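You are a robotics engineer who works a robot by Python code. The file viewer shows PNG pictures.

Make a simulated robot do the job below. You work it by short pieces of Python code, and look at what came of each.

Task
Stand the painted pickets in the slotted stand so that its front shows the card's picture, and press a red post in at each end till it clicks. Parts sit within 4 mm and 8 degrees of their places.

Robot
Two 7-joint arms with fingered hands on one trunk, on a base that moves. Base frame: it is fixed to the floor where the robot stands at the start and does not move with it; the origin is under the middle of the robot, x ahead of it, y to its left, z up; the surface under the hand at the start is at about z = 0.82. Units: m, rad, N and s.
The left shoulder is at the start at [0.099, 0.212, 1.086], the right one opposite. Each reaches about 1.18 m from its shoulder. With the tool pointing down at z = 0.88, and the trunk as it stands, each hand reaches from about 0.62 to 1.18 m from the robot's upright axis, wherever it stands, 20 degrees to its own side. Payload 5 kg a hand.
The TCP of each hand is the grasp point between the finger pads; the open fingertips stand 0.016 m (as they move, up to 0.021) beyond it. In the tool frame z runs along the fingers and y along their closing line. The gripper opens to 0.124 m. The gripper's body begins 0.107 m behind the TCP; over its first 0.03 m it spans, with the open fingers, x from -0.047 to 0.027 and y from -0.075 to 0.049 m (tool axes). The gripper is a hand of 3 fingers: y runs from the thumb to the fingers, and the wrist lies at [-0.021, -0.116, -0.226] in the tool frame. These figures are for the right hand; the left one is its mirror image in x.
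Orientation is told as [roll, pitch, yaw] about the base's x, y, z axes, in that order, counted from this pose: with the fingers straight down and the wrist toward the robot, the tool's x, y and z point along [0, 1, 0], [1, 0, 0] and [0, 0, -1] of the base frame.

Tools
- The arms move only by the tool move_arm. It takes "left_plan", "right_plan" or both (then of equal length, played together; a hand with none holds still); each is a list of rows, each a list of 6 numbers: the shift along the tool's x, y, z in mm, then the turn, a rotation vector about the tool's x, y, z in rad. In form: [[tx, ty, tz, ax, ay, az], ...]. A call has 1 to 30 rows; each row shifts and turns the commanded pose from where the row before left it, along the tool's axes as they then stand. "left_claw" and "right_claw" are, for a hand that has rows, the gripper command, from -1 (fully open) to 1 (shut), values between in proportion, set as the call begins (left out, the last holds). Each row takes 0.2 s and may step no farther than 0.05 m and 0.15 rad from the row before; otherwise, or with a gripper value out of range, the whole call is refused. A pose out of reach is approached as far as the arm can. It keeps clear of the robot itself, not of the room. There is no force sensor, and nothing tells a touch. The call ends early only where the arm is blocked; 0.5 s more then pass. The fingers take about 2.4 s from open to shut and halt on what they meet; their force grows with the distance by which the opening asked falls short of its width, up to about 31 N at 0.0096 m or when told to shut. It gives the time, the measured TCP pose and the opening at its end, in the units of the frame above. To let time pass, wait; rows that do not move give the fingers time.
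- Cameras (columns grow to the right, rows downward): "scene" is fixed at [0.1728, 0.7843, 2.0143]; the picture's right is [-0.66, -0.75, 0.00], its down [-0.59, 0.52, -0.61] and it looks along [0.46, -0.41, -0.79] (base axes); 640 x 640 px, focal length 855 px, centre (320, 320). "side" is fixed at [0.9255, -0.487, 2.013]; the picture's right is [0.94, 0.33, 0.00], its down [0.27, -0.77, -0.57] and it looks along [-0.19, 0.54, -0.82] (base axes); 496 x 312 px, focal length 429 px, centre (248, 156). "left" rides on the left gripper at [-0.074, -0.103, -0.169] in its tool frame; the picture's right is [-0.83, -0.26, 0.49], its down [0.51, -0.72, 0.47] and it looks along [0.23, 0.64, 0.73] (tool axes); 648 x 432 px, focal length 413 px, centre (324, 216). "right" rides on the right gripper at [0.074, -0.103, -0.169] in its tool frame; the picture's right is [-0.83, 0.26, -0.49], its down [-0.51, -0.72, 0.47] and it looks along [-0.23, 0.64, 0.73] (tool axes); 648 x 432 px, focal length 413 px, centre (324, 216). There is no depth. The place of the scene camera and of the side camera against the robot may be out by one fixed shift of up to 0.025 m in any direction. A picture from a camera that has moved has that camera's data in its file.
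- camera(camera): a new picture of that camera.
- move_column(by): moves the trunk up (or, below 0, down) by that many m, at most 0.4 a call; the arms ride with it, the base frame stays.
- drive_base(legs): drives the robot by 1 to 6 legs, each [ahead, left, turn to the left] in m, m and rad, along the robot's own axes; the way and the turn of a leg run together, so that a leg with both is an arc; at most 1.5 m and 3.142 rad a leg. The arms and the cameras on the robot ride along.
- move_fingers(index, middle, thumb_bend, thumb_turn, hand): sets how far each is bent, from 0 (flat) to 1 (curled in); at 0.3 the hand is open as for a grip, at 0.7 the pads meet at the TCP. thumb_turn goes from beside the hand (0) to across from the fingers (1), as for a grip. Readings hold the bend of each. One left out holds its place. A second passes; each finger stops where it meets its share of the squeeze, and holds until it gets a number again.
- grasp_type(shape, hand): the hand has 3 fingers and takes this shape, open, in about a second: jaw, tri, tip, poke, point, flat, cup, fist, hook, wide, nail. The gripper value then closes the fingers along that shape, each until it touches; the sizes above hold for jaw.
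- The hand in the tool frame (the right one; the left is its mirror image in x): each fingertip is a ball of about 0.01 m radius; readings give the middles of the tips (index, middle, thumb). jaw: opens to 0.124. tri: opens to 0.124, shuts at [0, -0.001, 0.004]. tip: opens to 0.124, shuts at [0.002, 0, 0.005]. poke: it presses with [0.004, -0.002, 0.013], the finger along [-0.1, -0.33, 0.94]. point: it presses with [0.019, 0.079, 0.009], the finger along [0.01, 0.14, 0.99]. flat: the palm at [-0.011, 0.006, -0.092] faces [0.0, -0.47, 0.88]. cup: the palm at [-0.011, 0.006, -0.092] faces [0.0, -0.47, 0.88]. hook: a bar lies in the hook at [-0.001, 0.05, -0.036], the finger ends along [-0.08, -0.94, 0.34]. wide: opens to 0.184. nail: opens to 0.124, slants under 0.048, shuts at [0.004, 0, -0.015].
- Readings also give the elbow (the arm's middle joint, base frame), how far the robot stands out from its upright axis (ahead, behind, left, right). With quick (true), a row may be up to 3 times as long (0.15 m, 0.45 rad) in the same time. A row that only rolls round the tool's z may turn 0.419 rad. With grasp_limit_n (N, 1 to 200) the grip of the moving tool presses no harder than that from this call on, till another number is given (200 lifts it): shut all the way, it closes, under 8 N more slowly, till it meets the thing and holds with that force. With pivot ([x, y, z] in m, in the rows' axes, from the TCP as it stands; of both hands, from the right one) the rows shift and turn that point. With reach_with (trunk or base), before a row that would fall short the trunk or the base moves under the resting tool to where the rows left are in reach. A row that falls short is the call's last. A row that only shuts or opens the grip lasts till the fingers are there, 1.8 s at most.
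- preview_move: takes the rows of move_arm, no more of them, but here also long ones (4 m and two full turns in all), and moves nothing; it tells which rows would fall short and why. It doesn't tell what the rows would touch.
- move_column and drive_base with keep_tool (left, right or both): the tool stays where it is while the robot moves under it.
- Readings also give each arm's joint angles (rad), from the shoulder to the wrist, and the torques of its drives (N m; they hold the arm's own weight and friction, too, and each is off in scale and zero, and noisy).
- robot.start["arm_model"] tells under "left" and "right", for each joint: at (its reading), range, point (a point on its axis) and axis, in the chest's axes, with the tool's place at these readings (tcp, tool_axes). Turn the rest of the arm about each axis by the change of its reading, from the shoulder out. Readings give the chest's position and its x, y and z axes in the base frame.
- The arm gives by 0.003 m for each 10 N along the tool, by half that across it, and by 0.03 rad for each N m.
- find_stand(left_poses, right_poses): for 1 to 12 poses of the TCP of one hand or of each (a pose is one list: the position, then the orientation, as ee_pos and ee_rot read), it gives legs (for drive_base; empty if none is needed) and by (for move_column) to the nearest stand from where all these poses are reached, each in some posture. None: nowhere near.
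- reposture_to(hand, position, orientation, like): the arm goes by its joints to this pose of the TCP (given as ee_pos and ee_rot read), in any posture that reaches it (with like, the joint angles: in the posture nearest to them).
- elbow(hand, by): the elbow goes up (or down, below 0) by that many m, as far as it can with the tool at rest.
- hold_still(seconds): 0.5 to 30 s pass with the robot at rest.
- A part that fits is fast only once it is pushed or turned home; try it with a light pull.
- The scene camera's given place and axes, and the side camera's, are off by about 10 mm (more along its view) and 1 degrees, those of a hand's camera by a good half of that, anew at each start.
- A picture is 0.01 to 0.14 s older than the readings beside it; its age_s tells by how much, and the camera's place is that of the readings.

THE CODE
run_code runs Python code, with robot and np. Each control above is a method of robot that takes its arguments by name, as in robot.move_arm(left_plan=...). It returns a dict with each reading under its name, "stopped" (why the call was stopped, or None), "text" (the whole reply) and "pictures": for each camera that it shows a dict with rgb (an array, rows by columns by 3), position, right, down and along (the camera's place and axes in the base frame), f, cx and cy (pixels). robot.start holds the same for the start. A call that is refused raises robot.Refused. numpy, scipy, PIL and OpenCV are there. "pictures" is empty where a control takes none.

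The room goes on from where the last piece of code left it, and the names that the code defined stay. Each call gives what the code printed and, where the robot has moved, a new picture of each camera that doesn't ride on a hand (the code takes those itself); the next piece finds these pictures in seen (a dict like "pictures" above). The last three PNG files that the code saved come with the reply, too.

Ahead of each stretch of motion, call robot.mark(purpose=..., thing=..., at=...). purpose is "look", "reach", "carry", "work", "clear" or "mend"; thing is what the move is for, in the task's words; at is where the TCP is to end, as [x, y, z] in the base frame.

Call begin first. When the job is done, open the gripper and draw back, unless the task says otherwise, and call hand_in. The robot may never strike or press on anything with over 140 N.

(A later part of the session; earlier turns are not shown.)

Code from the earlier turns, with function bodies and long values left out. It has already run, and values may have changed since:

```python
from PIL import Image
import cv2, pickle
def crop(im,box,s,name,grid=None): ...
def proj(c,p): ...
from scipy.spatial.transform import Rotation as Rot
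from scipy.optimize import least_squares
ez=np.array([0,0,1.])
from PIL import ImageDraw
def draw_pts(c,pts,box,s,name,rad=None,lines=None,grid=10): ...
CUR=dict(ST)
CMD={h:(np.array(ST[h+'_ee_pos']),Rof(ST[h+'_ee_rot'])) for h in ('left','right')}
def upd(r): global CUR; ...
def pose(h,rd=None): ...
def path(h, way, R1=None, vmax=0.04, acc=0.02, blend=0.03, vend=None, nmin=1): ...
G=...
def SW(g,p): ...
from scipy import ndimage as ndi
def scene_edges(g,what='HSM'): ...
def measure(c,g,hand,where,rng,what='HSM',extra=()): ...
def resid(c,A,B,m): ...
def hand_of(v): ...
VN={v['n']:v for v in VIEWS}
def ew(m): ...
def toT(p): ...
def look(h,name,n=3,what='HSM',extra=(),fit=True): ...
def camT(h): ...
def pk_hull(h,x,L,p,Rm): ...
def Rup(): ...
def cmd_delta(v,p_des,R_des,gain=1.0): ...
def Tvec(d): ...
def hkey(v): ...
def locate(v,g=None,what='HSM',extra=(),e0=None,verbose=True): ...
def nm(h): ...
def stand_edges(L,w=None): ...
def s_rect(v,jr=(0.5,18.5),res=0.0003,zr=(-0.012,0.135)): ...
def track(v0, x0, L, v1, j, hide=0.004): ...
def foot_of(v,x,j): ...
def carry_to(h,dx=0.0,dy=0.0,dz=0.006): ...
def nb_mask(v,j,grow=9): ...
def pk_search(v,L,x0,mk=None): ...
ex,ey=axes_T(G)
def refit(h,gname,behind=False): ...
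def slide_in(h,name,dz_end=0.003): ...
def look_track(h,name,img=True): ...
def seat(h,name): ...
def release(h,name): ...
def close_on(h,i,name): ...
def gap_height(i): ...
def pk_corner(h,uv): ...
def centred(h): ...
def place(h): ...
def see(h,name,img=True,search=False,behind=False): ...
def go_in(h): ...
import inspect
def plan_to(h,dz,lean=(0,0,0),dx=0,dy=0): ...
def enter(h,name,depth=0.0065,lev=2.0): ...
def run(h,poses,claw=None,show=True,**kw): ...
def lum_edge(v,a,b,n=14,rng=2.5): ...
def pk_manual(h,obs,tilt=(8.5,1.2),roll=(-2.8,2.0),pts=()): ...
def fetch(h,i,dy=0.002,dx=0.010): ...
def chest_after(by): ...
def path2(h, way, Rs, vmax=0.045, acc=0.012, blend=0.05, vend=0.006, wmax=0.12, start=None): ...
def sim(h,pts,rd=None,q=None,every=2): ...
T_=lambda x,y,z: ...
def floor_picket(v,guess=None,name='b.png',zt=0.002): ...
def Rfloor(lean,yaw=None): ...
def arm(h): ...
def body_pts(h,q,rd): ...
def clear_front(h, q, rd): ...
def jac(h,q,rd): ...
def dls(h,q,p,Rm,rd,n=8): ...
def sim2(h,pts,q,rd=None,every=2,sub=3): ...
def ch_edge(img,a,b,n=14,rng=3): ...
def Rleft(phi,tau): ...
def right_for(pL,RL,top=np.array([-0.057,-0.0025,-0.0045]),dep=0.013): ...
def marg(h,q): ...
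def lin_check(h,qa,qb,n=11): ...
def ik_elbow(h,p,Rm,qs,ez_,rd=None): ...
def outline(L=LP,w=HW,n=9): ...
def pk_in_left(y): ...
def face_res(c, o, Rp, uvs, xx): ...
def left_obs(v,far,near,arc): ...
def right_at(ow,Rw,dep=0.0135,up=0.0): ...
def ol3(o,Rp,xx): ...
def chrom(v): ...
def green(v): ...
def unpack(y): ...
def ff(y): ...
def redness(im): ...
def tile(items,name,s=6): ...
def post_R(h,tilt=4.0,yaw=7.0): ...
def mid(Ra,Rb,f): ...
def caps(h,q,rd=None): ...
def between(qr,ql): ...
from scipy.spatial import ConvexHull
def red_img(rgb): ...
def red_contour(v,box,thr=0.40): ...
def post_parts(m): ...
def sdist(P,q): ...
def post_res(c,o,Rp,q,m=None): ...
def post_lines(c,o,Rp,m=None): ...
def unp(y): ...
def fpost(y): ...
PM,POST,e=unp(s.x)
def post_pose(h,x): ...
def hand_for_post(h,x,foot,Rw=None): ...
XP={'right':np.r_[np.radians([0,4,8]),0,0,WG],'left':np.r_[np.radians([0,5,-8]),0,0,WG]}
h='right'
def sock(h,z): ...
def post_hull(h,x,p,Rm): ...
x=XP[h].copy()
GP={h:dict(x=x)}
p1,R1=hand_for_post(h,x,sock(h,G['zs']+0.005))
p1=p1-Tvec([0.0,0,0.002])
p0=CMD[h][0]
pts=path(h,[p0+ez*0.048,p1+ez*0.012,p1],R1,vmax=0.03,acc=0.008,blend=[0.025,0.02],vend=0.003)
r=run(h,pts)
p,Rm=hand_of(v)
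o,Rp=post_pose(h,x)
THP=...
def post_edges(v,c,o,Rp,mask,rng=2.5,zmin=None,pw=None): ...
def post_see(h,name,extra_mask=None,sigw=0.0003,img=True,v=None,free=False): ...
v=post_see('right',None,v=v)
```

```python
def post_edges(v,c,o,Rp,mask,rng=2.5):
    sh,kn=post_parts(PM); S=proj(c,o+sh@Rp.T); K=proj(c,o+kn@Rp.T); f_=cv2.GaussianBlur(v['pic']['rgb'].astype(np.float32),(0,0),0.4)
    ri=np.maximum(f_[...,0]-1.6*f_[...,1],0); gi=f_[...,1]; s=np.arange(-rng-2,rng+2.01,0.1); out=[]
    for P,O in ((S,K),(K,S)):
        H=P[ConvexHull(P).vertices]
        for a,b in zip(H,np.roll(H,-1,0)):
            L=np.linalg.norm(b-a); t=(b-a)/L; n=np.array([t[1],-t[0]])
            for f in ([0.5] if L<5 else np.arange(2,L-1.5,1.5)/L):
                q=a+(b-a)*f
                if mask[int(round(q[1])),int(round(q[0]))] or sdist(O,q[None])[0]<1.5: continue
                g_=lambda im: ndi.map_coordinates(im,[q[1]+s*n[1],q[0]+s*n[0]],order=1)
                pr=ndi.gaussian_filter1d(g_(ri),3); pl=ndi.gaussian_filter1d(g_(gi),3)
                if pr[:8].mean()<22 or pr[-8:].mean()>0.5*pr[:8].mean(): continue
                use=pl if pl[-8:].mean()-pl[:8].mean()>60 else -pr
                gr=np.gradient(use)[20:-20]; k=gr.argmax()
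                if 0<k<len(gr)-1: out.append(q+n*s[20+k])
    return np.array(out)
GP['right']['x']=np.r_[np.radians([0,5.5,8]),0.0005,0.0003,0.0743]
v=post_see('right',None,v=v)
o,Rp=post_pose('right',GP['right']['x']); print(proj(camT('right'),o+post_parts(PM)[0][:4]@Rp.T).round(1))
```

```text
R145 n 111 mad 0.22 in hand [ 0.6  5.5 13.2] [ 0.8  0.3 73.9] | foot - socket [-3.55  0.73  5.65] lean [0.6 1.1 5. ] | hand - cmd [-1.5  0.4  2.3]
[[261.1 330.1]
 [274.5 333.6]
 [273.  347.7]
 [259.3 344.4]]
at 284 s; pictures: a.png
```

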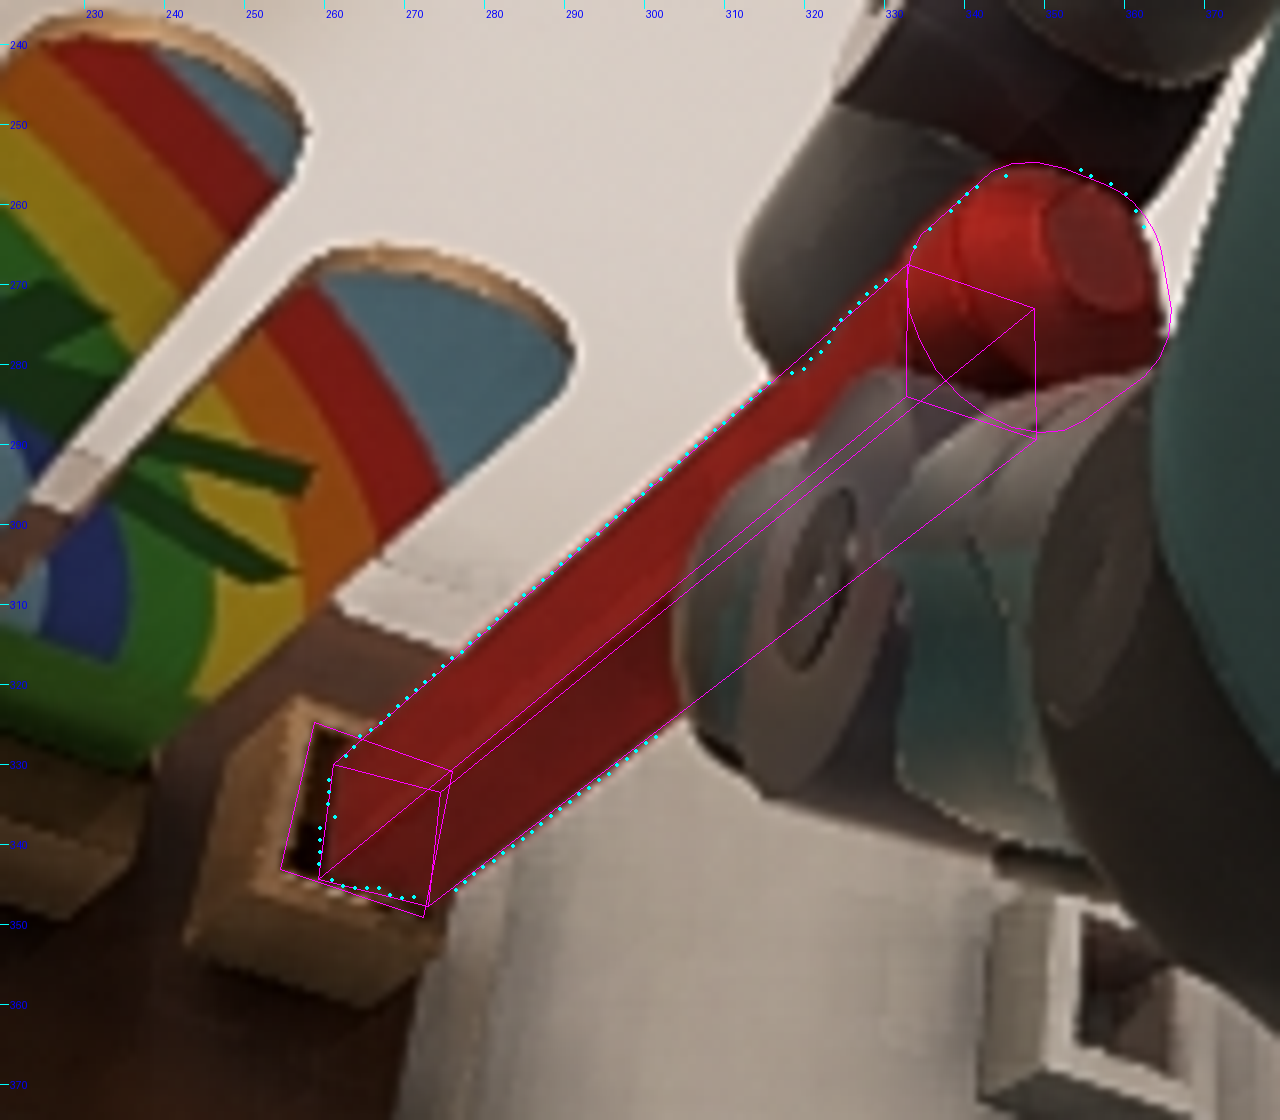

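```python
def post_aim(h,dz,dx=0,dy=0):
    g=GP[h]; p_des,R_des=hand_for_post(h,g['x'],sock(h,G['zs']+dz)+ex*dx+ey*dy); return cmd_delta(g['v'],p_des,R_des)
GP[h]['x'][:3]=np.radians([0.3,5.2,12.2]); XP['right'][2]=np.radians(12); XP['left'][:3]=np.radians([-1.5,6,-11])
p1,R1=post_aim(h,0.0025)
run(h,path(h,[p1],R1,vmax=0.012,acc=0.005,vend=0.002,nmin=2),show=False)
v=post_see(h,nm(h)); crop(v['pic']['rgb'],(235,300,315,375),14,'b.png',5); print(CUR['right_joint torques'])
```

```text
R146 n 111 mad 0.30 in hand [ 0.2  5.1 12.7] [ 1.   0.1 73.6] | foot - socket [ 0.88 -0.19  2.06] lean [-0.1  0.2  0.5] | hand - cmd [-0.2  0.2  1.5]
[37.29, 0.93, 18.63, -1.13, -1.44, -0.03, -0.29]
at 284 s; pictures: scene, side, a.png, b.png
```

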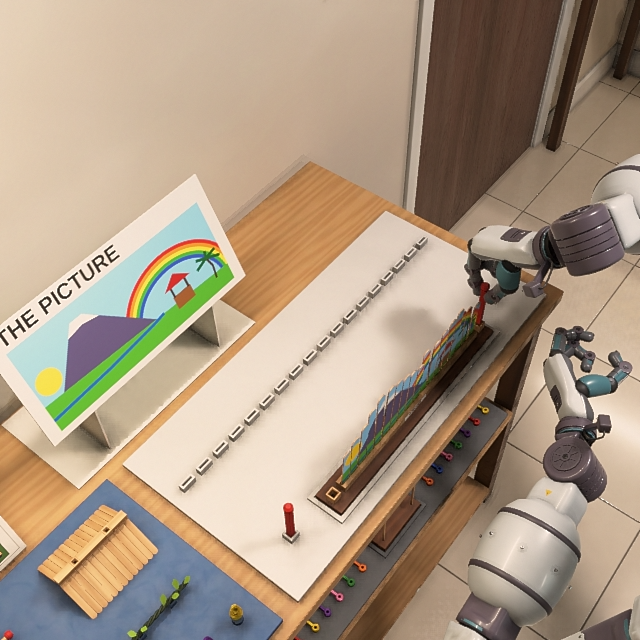

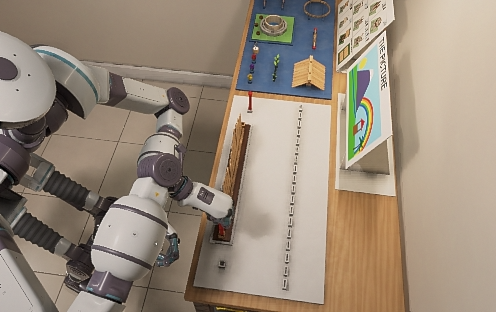

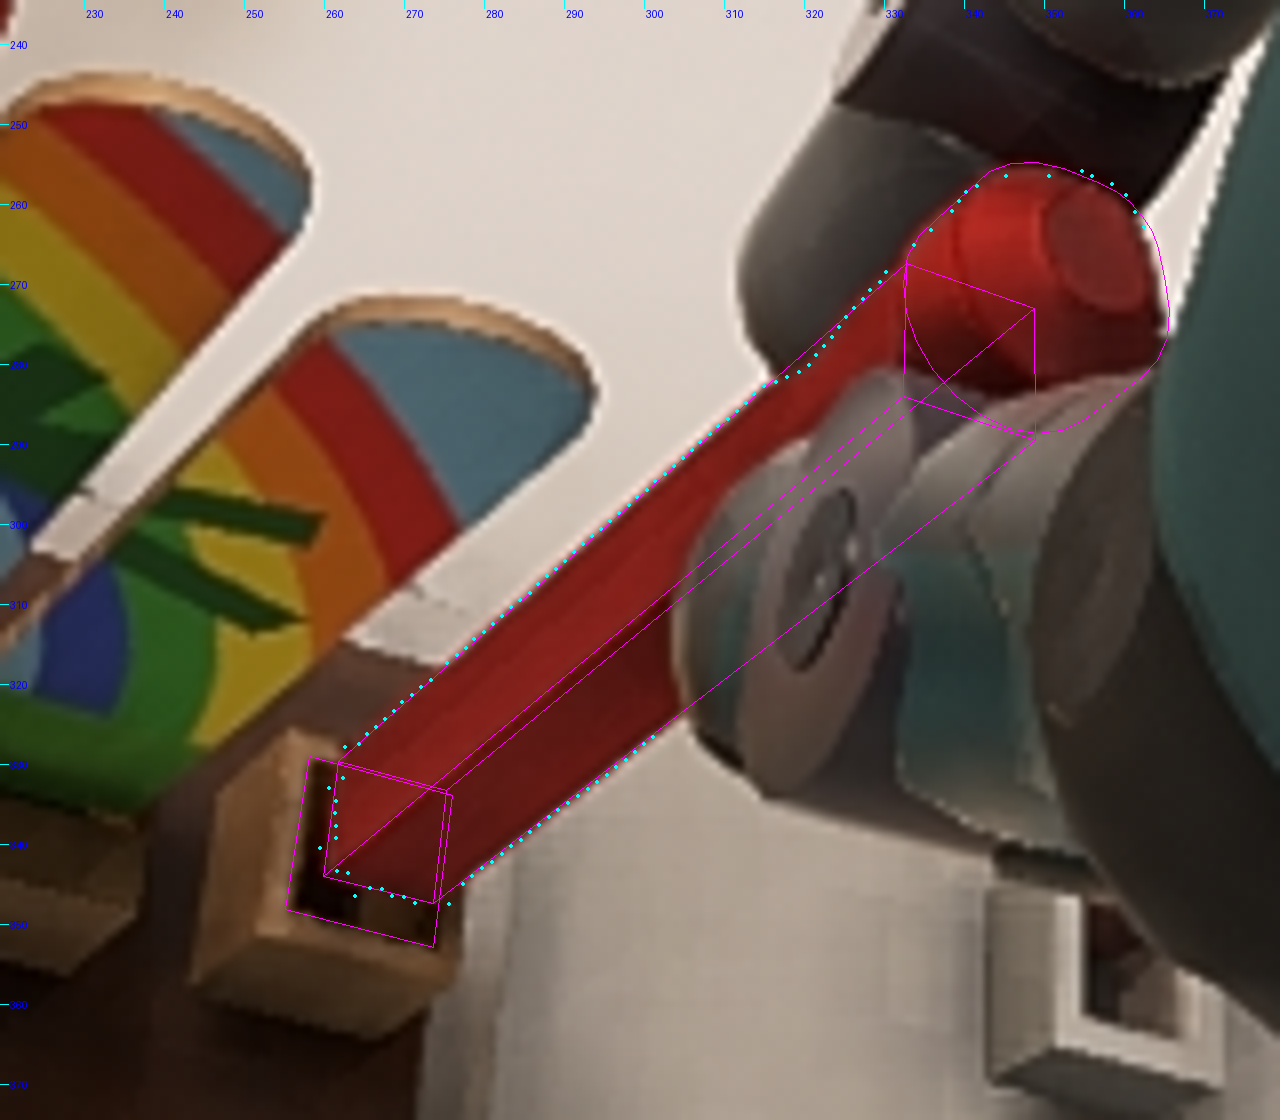

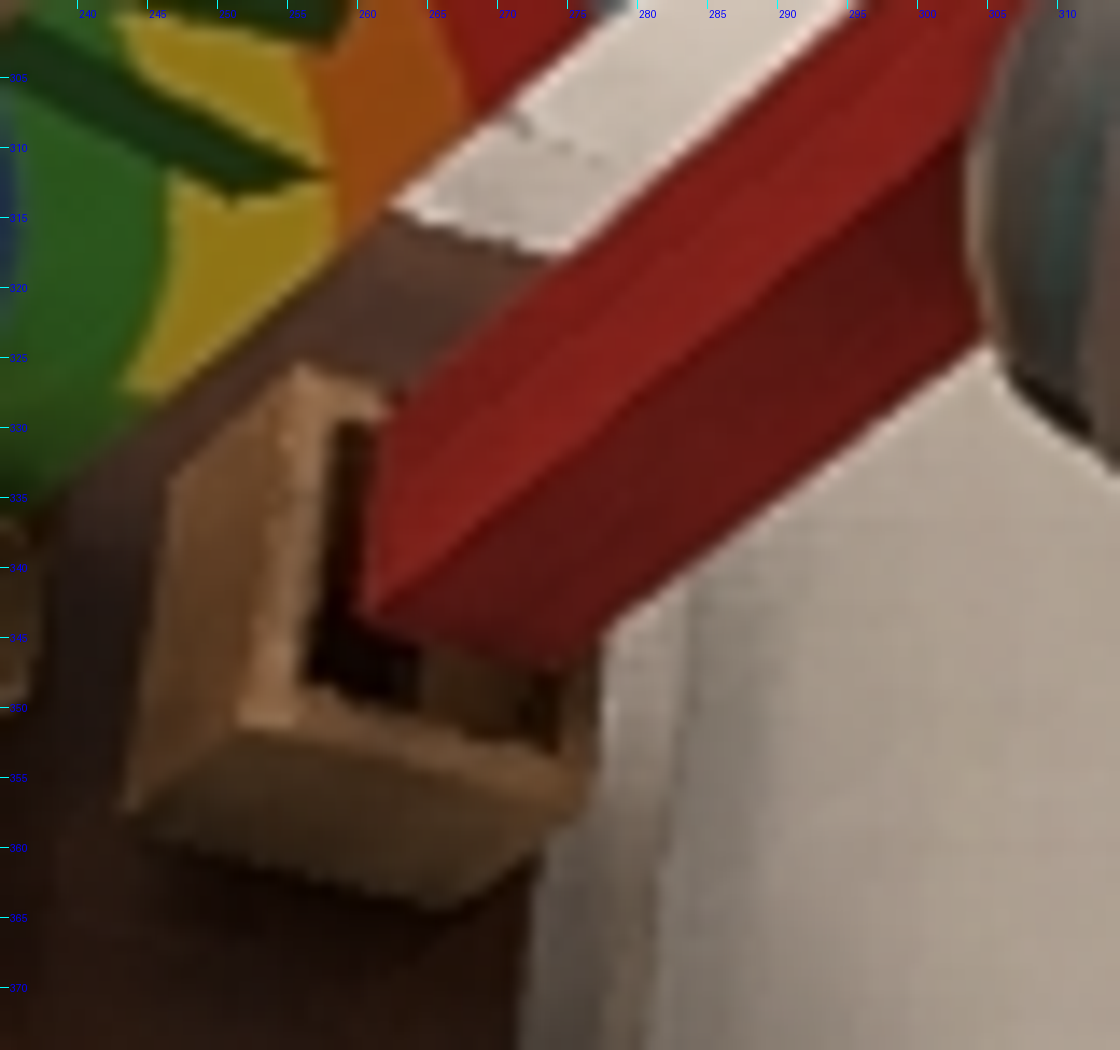

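```python
TAU0={h:np.array(CUR[h+'_joint torques'])}
def force(h):
    q=np.array(CUR[h+'_joint angles']); Jm=jac(h,q,CUR)[:3]; w=1/np.array([1.5,1.5,1.0,1.0,0.3,0.3,0.2]); d=np.array(CUR[h+'_joint torques'])-TAU0[h]
    F=np.linalg.lstsq(Jm.T*w[:,None],d*w,rcond=None)[0]; return np.array([F@ex,F@ey,F[2]]).round(1)
robot.mark(purpose='work',thing='red post, right end: press till it clicks',at=[float(q_) for q_ in CMD[h][0]-ez*0.021])
p1,R1=post_aim(h,0.001,dx=-0.0003,dy=0.0002)
run(h,[(p1,R1),(p1-ez*0.004,R1),(p1-ez*0.010,R1),(p1-ez*0.016,R1)],show=False)
v=post_see(h,nm(h),sigw=0.003); print('force on the post',force(h),CUR['right_fingertips'])
```

```text
R147 n 76 mad 0.11 in hand [ 3.1 10.3 12.4] [ 0.9 -0.1 75.9] | foot - socket [ -5.8    4.84 -15.54] lean [ 3.5  4.5 -0.1] | hand - cmd [ 0.2 -0.   2.8]
force on the post [-1.2  0.3 -0.2] [[0.0045, 0.0098, 0.0053], [-0.012, -0.0027, -0.0715], [-0.0003, -0.0132, 0.0034]]
at 286 s; pictures: scene, side, a.png
```

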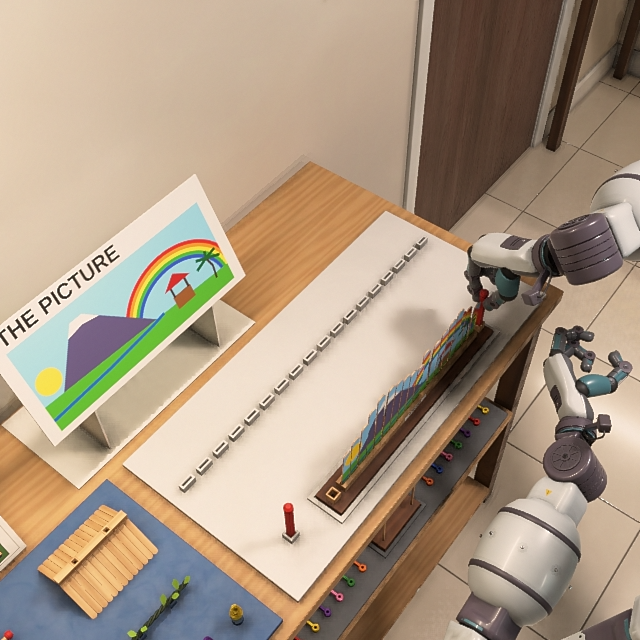

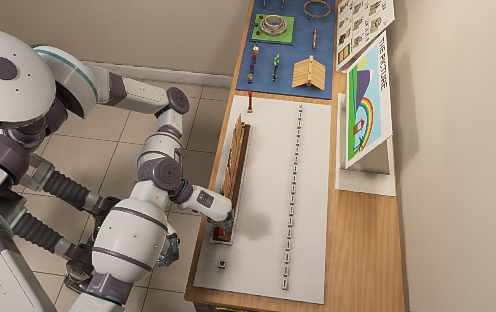

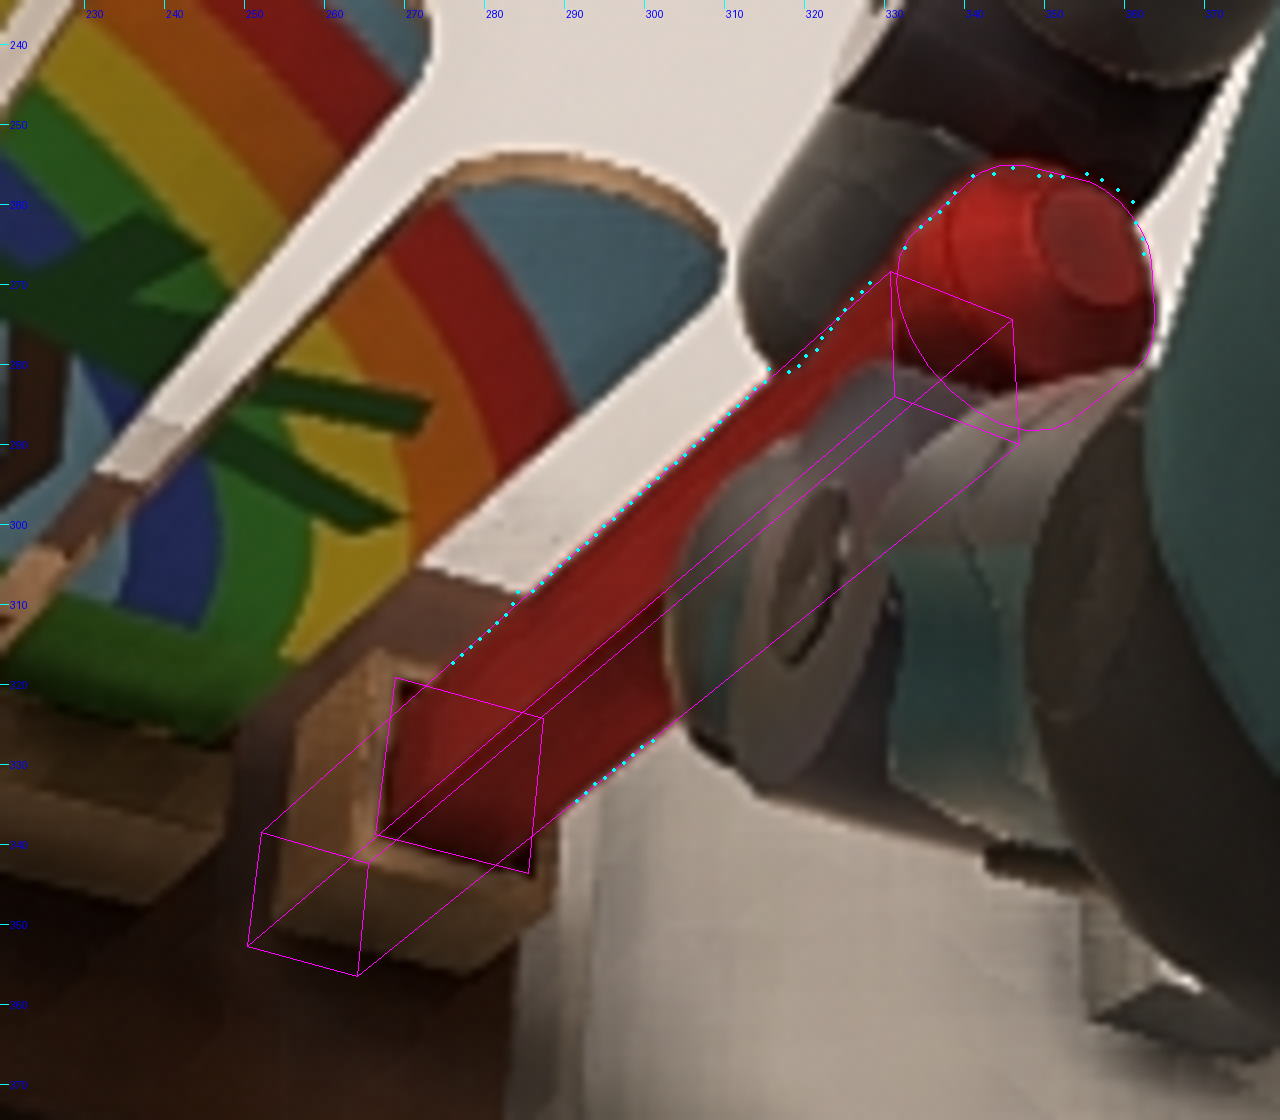

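```python
def post_in(h,name,v=None,img=True):
    # the post stands in its socket: fit its depth and lean in the stand's frame
    g=GP[h]
    if v is None:
        v=look(h,name,fit=False); v['extra']=[post_hull(h,g['x0'],v['p0'],v['R0'])]; locate(v,extra=v['extra'],verbose=False)
    c=v['cam']; p,Rm=hand_of(v); mask=np.zeros((432,648),np.uint8); cv2.fillPoly(mask,[THP[h].astype(np.int32)],1)
    ring=proj(c,np.array([sock(h,z)+Tvec([dx,dy,0]) for dx in (-.0075,.0075) for dy in (-.0075,.0075) for z in (G['zs']+0.0015,G['zs']-0.025)])); cv2.fillConvexPoly(mask,cv2.convexHull(np.round(ring).astype(np.int32)),1)
    o,Rp=post_pose(h,g['x0']); z0=(p+Rm@o)[2]-G['zs']; pin=p+Rm@(o+Rp[:,2]*0.074)
    def P(y):
        Rw=Rup()@Rot.from_rotvec(y[:3]).as_matrix(); return sock(h,G['zs']-0.012)+ex*y[3]+ey*y[4]+Rw[:,2]*(y[5]+0.012),Rw
    y=np.array([0,0,0,0,0,max(z0,-0.018)]); y0=y.copy(); sig=np.array([0.04,0.04,0.02,0.0004,0.0004,0.01])
    for rng in (4,2.5,1.5):
        q=post_edges(v,c,*P(y),mask,rng)
        def f(y):
            ow,Rw=P(y); dd=Rw.T@(pin-ow); return np.r_[post_res(c,ow,Rw,q)/0.5,(y-y0)/sig,dd[:2]/0.0007]
        y=least_squares(f,y,loss='soft_l1',x_scale=[.01]*3+[.001]*3).x
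    print(v['n'],'foot depth mm %.2f'%(y[5]*1000),'(by the hand %.2f)'%(z0*1000),'lean',np.degrees(y[:3]).round(1),'off',(y[3:5]*1000).round(1),'hand - cmd',((toT(p)-toT(CMD[h][0]))*1000).round(1),'force',force(h),'tips',CUR[h+'_fingertips'][0],CUR[h+'_fingertips'][2])
    if img:
        box=(220,225,380,365) if h=='right' else (275,235,435,375); draw_pts(c,[],box,8,'a.png',lines=post_lines(c,*P(y)))
    g['vin']=v; g['y']=y; return y[5]
GP[h]['x0']=np.r_[np.radians([0.1,4.9,12.5]),0.001,0.0001,0.0742]
post_in(h,None,v=v); Image.open('a.png').save('b.png')
pc,Rc=CMD[h]; run(h,[(pc-ez*z,Rc) for z in (0.003,0.006,0.009)],show=False); post_in(h,nm(h)); print(CUR['right_joint torques'])
```

```text
R147 foot depth mm -13.56 (by the hand -14.26) lean [-0.2  0.2  0.5] off [-0.1  0.1] hand - cmd [ 0.2 -0.   2.8] force [-1.2  0.3 -0.2] tips [0.0045, 0.0098, 0.0053] [-0.0003, -0.0132, 0.0034]
R148 foot depth mm -14.62 (by the hand -16.84) lean [-0.4 -0.4  0.6] off [-0.4 -0. ] hand - cmd [-0.7  0.1  9.2] force [ -2.7   1.1 -12.2] tips [0.004, 0.0109, 0.0047] [0.0008, -0.0126, 0.0027]
[29.27, 0.8, 11.81, 1.3, 0.54, -0.08, -0.82]
at 287 s; pictures: scene, side, b.png, a.png
```

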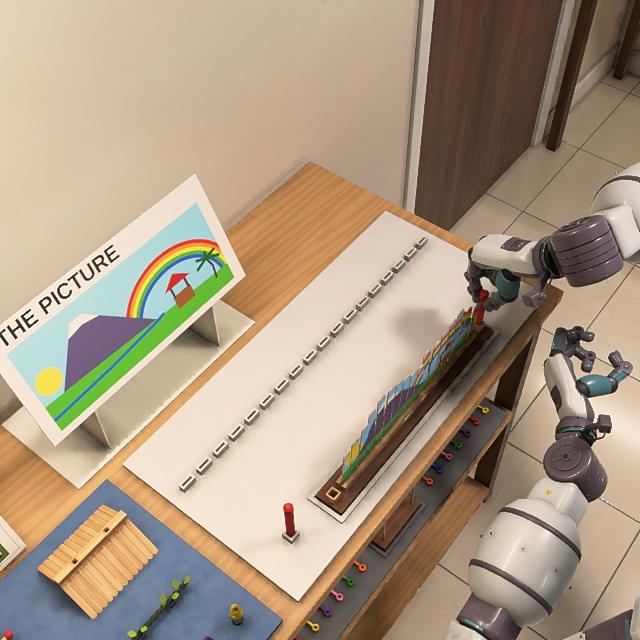

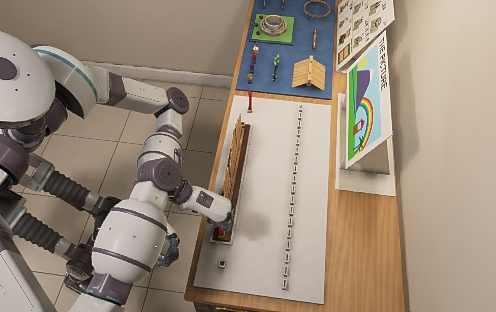

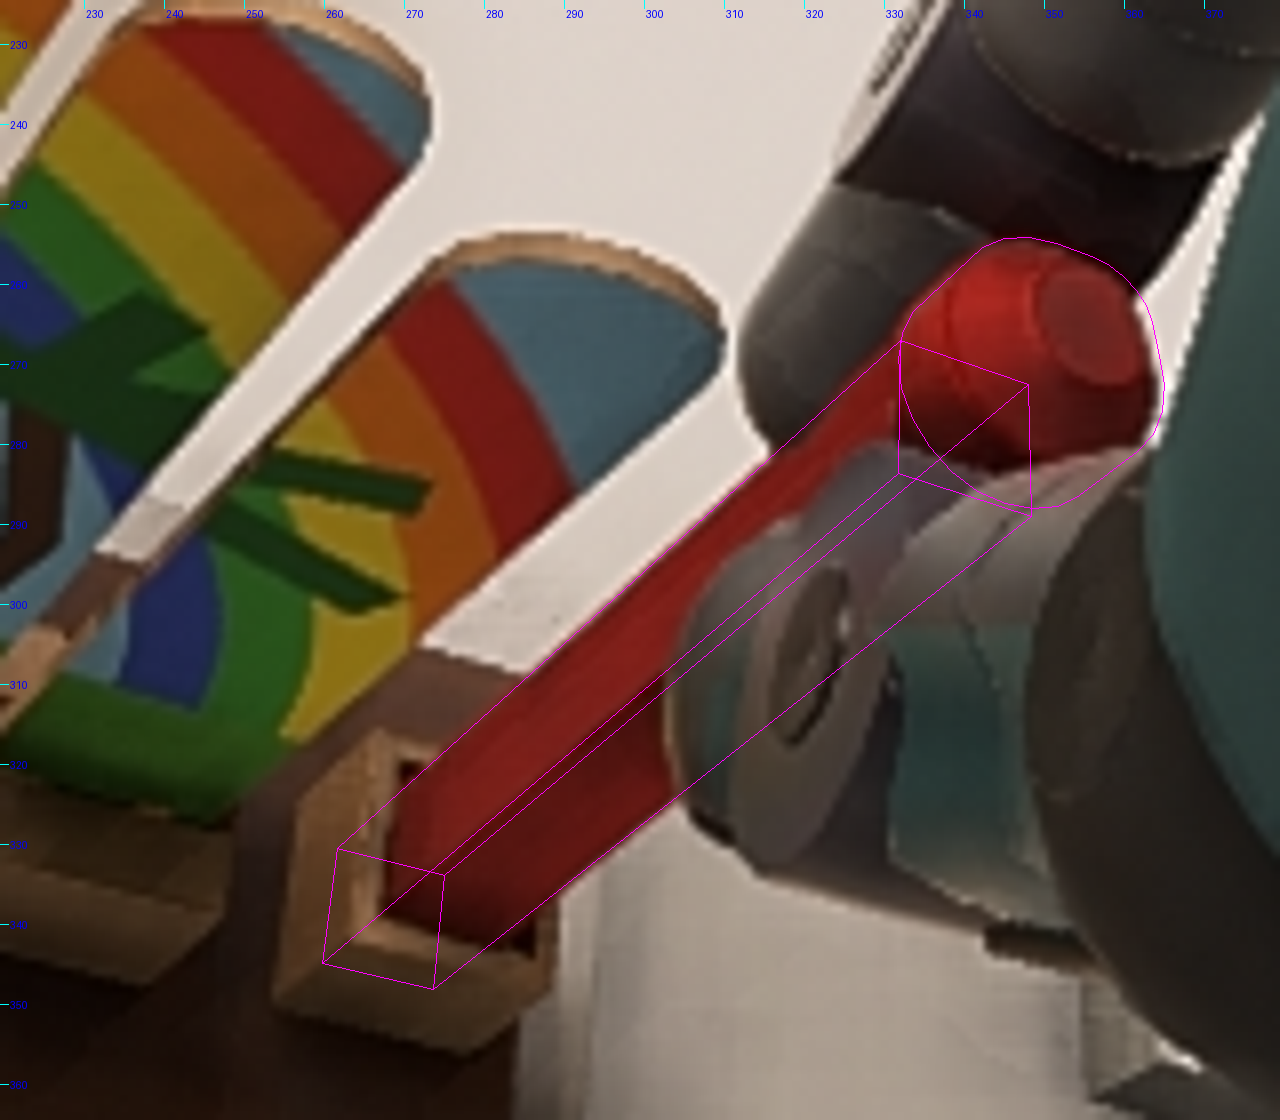

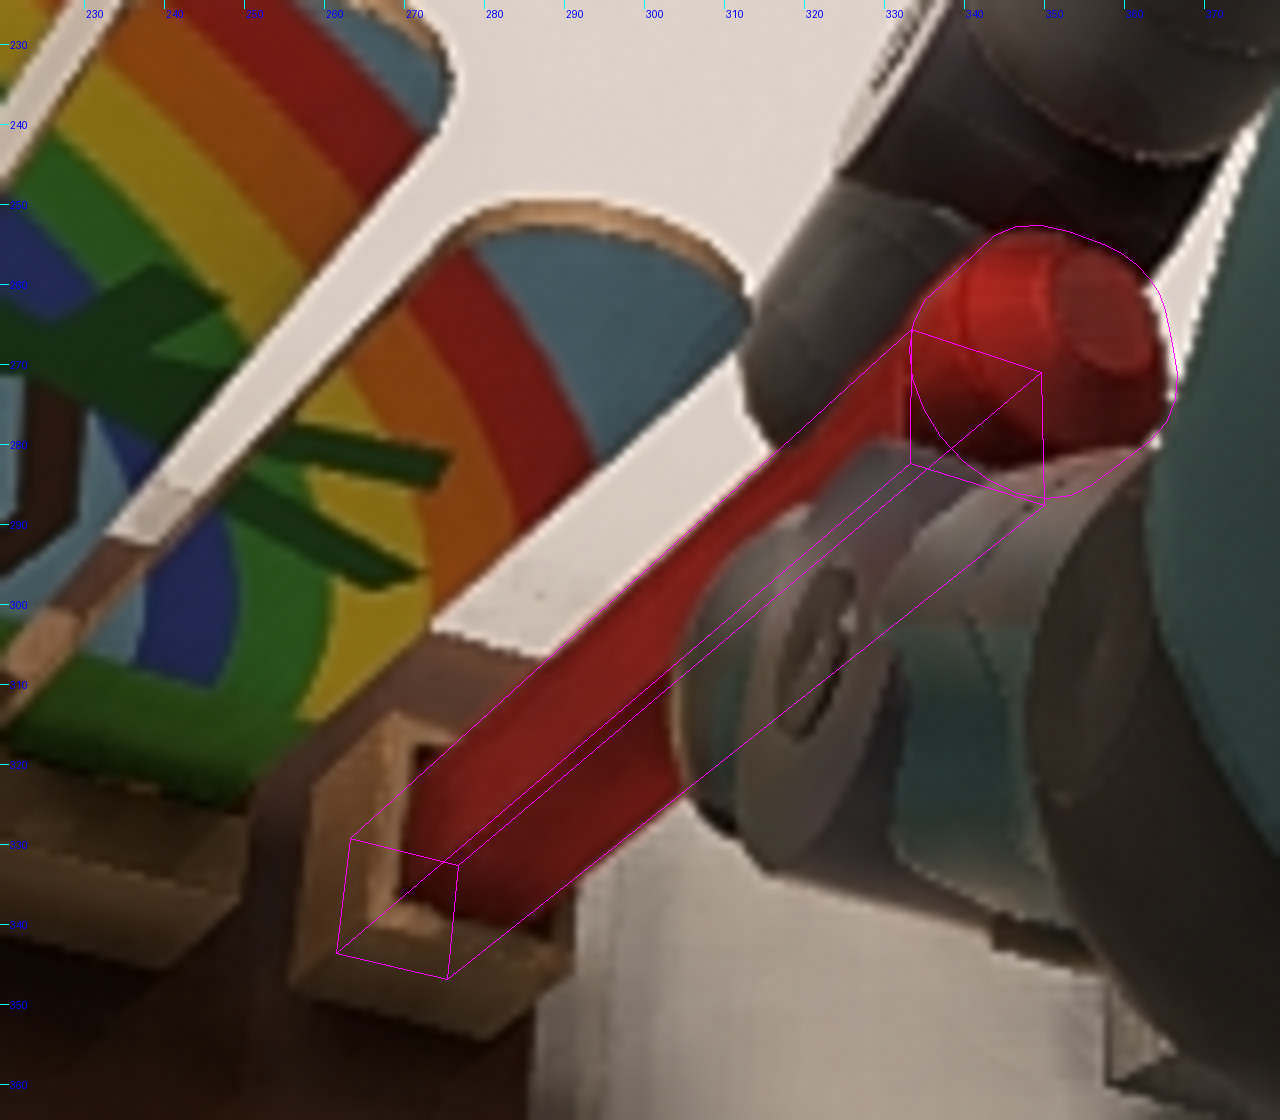

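```python
pc,Rc=CMD[h]; run(h,[(pc-ez*z+ex*0.0005*k,Rc) for k,z in ((0.5,0.0025),(1,0.005))],show=False); post_in(h,nm(h)); print(CUR['right_joint torques'])
```

```text
R149 foot depth mm -15.05 (by the hand -17.69) lean [-0.1 -0.1  0.6] off [-0.5 -0.1] hand - cmd [-1.  -0.4 13.4] force [ -1.7   1.2 -20.7] tips [0.004, 0.0109, 0.0047] [0.0008, -0.0126, 0.0027]
[24.24, -0.33, 8.06, 0.04, 1.62, -0.36, -0.97]
at 287 s; pictures: scene, side, a.png
```

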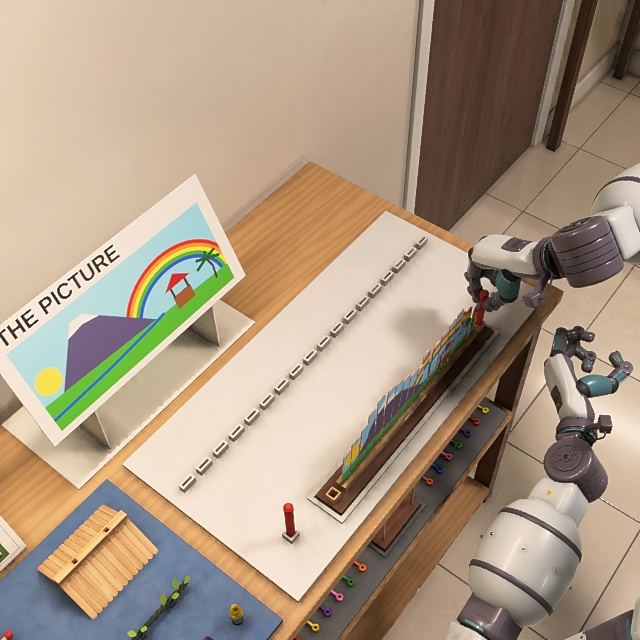

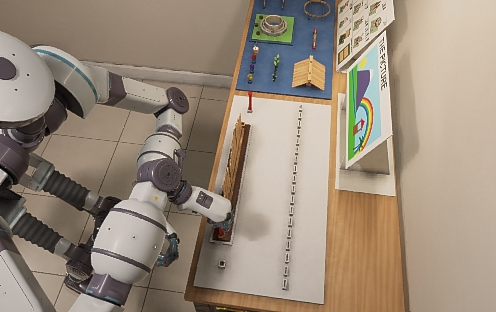

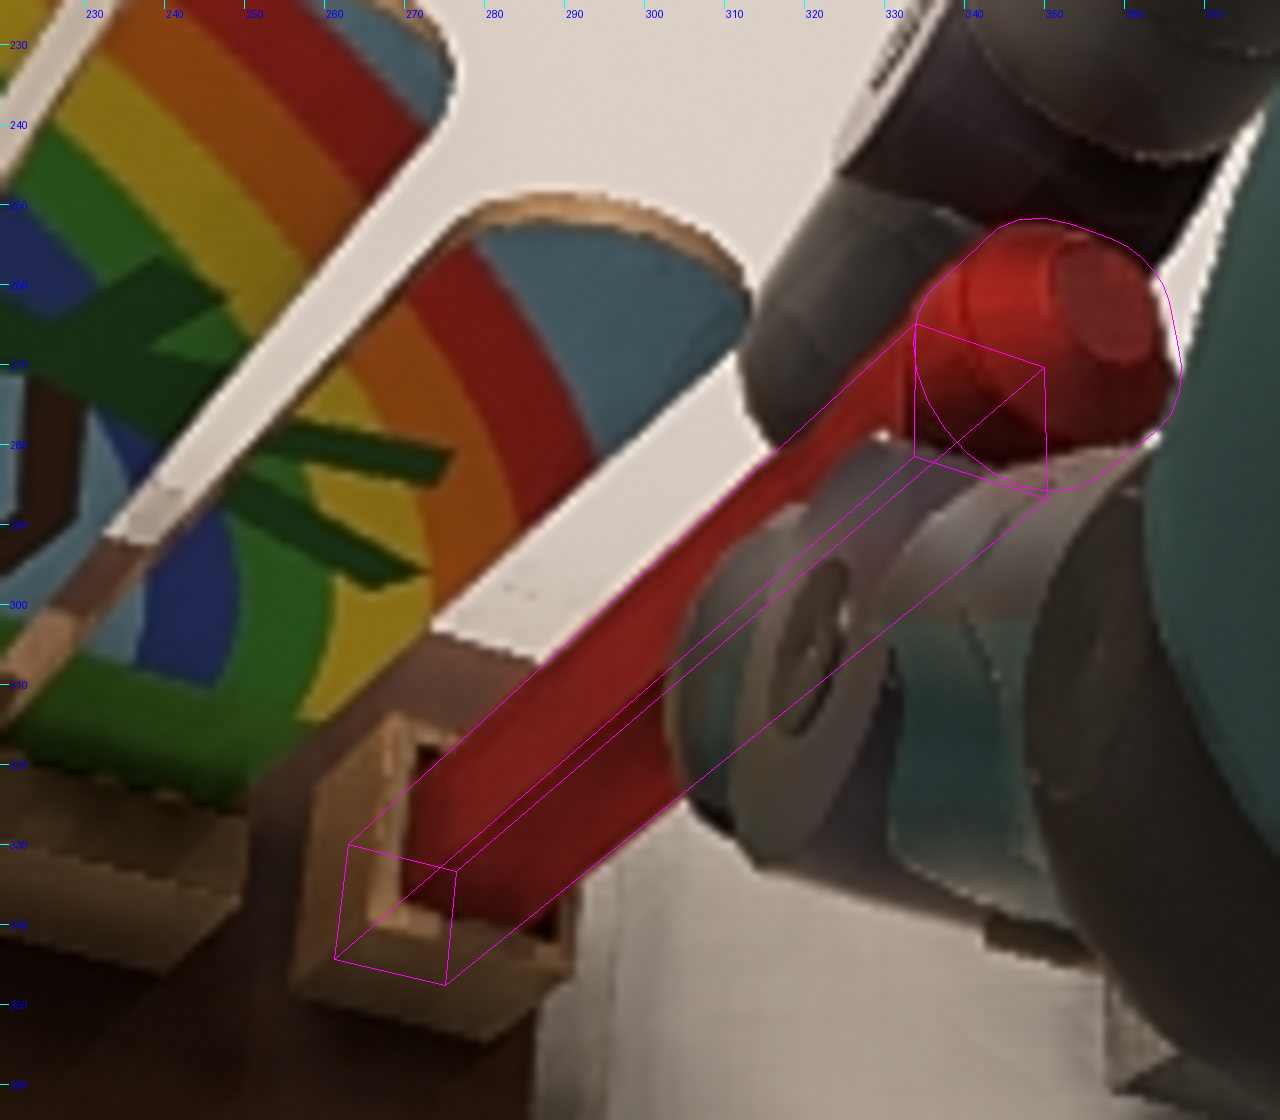

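```python
robot.mark(purpose='work',thing='red post, right end: light pull to check',at=[float(q_) for q_ in pose(h)[0]+ez*0.003])
pc,Rc=CMD[h]; run(h,[(pc+ez*z,Rc) for z in (0.006,0.012,0.015,0.0165)],show=False); post_in(h,nm(h)); print(CUR['right_joint torques'])
```

```text
R150 foot depth mm -11.52 (by the hand -13.92) lean [-0.4 -0.6  0.5] off [-0.5 -0. ] hand - cmd [-1.1  0.6  0.7] force [-0.4 -0.4  0.3] tips [0.004, 0.0109, 0.0047] [-0.0011, -0.012, 0.0029]
[37.52, 0.49, 18.21, -0.53, -1.61, -0.1, -0.6]
at 288 s; pictures: scene, side, a.png
```

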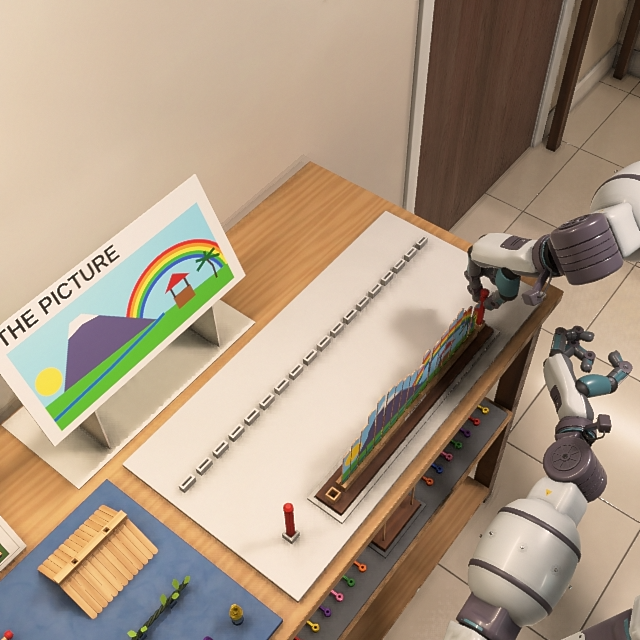

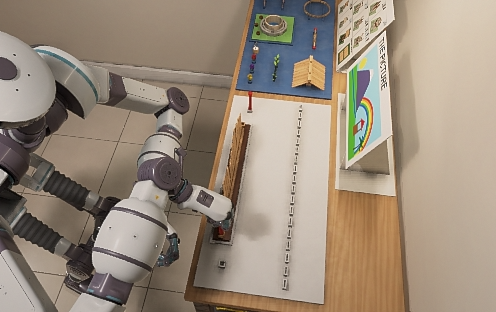

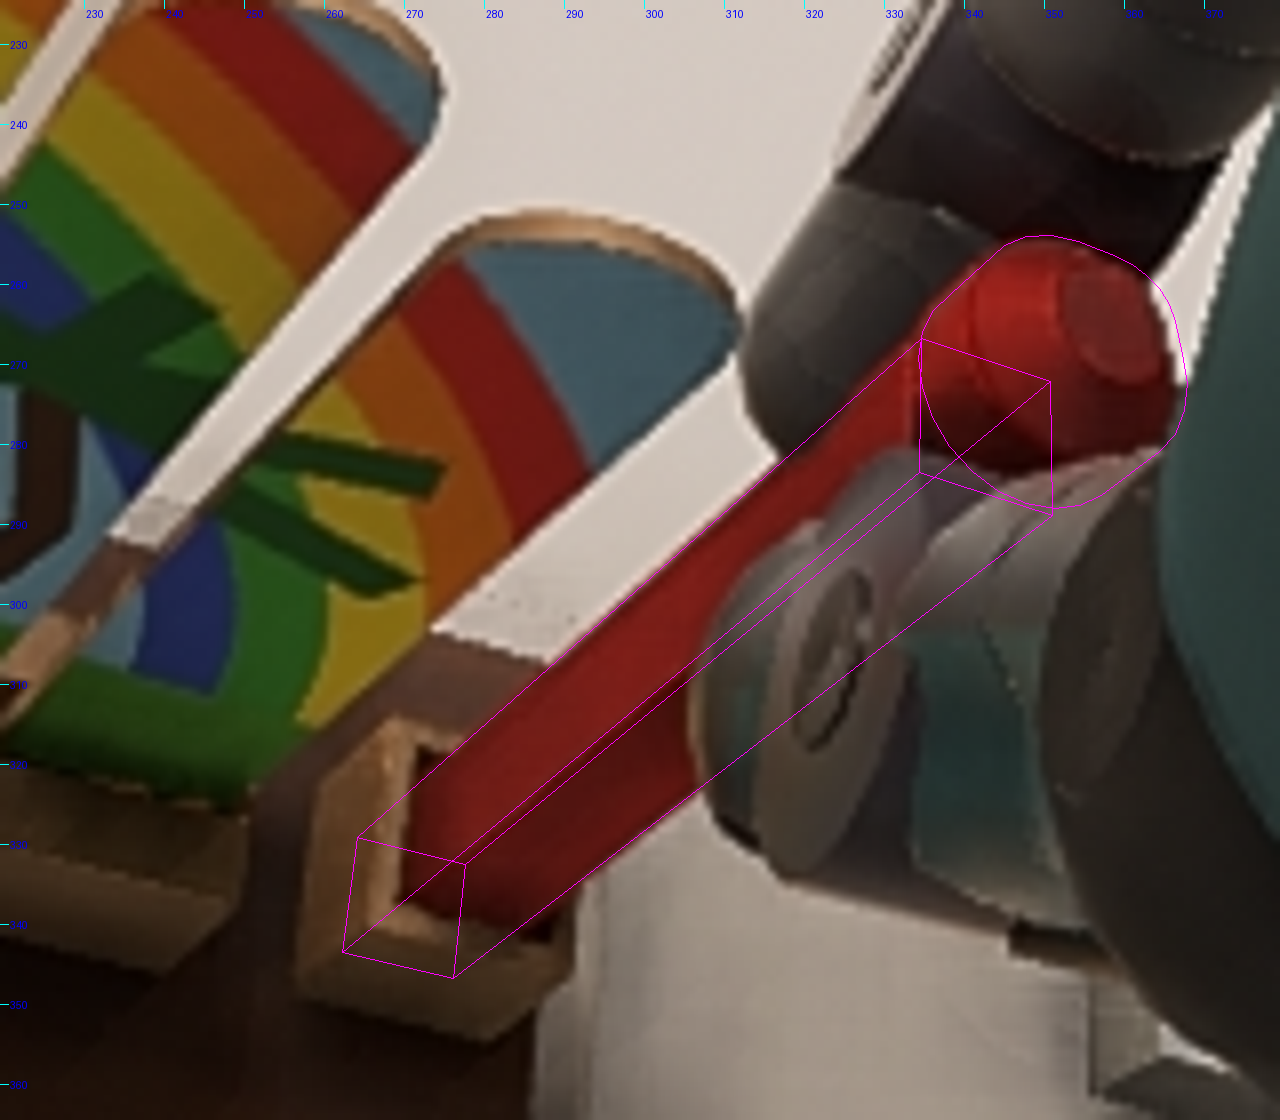

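```python
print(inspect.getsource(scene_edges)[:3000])
ims=[]
for n in ('R147','R148','R149','R150'):
    vv=VN[n]; keep=(vv['e'],vv['cam'],vv['m']); locate(vv,what='HM',extra=vv['extra']); c=vv['cam']; p,Rm=hand_of(vv)
    A,B,T=scene_edges(G,'S'); d=np.zeros(3)
    m=measure(c,G,hkey(vv),vv['where'],3,'S',vv['extra']); w=ew(m)
    def shift(P,y):
        t=np.array([toT(q_) for q_ in P]); return P+Tvec([y[0],y[1],0])+np.outer(y[2]*(0.22-t[:,1])/0.4266,ez)
    s=least_squares(lambda y: resid(c,shift(A,y),shift(B,y),m)*w,d,loss='soft_l1',x_scale=0.001); print('   hand',toT(p).round(4),'stand shift mm',(s.x*1000).round(2),len(w))
    vv['e'],vv['cam'],vv['m']=keep
    ims.append(np.array(Image.fromarray(vv['pic']['rgb']).crop((130,260,330,432)).resize((900,774),Image.BICUBIC)))
Image.fromarray(np.hstack([ims[2],ims[3]])).save('a.png')
```

```text
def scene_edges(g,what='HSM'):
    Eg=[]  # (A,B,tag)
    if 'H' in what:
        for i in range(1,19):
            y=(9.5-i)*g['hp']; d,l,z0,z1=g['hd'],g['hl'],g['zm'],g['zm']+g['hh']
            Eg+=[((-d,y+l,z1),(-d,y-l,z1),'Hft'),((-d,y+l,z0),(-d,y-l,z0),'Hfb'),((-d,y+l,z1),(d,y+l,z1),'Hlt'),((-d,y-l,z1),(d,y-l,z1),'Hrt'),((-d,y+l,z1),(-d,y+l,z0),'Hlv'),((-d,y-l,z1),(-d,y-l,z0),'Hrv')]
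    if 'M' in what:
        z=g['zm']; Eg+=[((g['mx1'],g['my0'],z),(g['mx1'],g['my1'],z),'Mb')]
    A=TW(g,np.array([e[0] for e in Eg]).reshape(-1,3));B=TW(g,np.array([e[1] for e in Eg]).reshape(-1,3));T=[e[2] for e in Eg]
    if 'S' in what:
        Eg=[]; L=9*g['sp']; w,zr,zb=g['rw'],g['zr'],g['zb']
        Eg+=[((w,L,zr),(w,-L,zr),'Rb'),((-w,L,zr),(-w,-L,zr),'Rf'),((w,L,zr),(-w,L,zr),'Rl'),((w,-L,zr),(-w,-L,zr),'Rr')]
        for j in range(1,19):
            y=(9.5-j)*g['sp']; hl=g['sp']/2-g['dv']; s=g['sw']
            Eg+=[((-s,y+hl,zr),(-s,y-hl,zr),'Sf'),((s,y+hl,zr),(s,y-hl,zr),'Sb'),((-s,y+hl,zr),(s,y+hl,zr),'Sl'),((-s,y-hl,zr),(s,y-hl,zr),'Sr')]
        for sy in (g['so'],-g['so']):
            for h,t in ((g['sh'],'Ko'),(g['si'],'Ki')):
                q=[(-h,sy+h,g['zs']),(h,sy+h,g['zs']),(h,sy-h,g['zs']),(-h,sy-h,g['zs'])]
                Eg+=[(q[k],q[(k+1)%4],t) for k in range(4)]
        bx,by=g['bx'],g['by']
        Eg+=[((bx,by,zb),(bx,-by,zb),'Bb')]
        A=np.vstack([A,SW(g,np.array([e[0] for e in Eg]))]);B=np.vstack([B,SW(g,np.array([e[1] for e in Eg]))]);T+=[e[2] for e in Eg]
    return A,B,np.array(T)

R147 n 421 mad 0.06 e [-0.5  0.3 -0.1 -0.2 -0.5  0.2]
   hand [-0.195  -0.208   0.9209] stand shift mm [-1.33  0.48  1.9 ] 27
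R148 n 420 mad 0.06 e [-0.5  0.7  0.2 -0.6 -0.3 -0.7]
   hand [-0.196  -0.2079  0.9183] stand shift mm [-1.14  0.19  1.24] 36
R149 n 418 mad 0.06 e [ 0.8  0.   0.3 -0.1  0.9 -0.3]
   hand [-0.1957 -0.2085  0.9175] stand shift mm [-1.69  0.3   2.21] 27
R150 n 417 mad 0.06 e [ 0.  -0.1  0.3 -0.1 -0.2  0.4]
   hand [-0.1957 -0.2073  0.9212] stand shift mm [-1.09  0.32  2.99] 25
at 288 s; pictures: a.png
```

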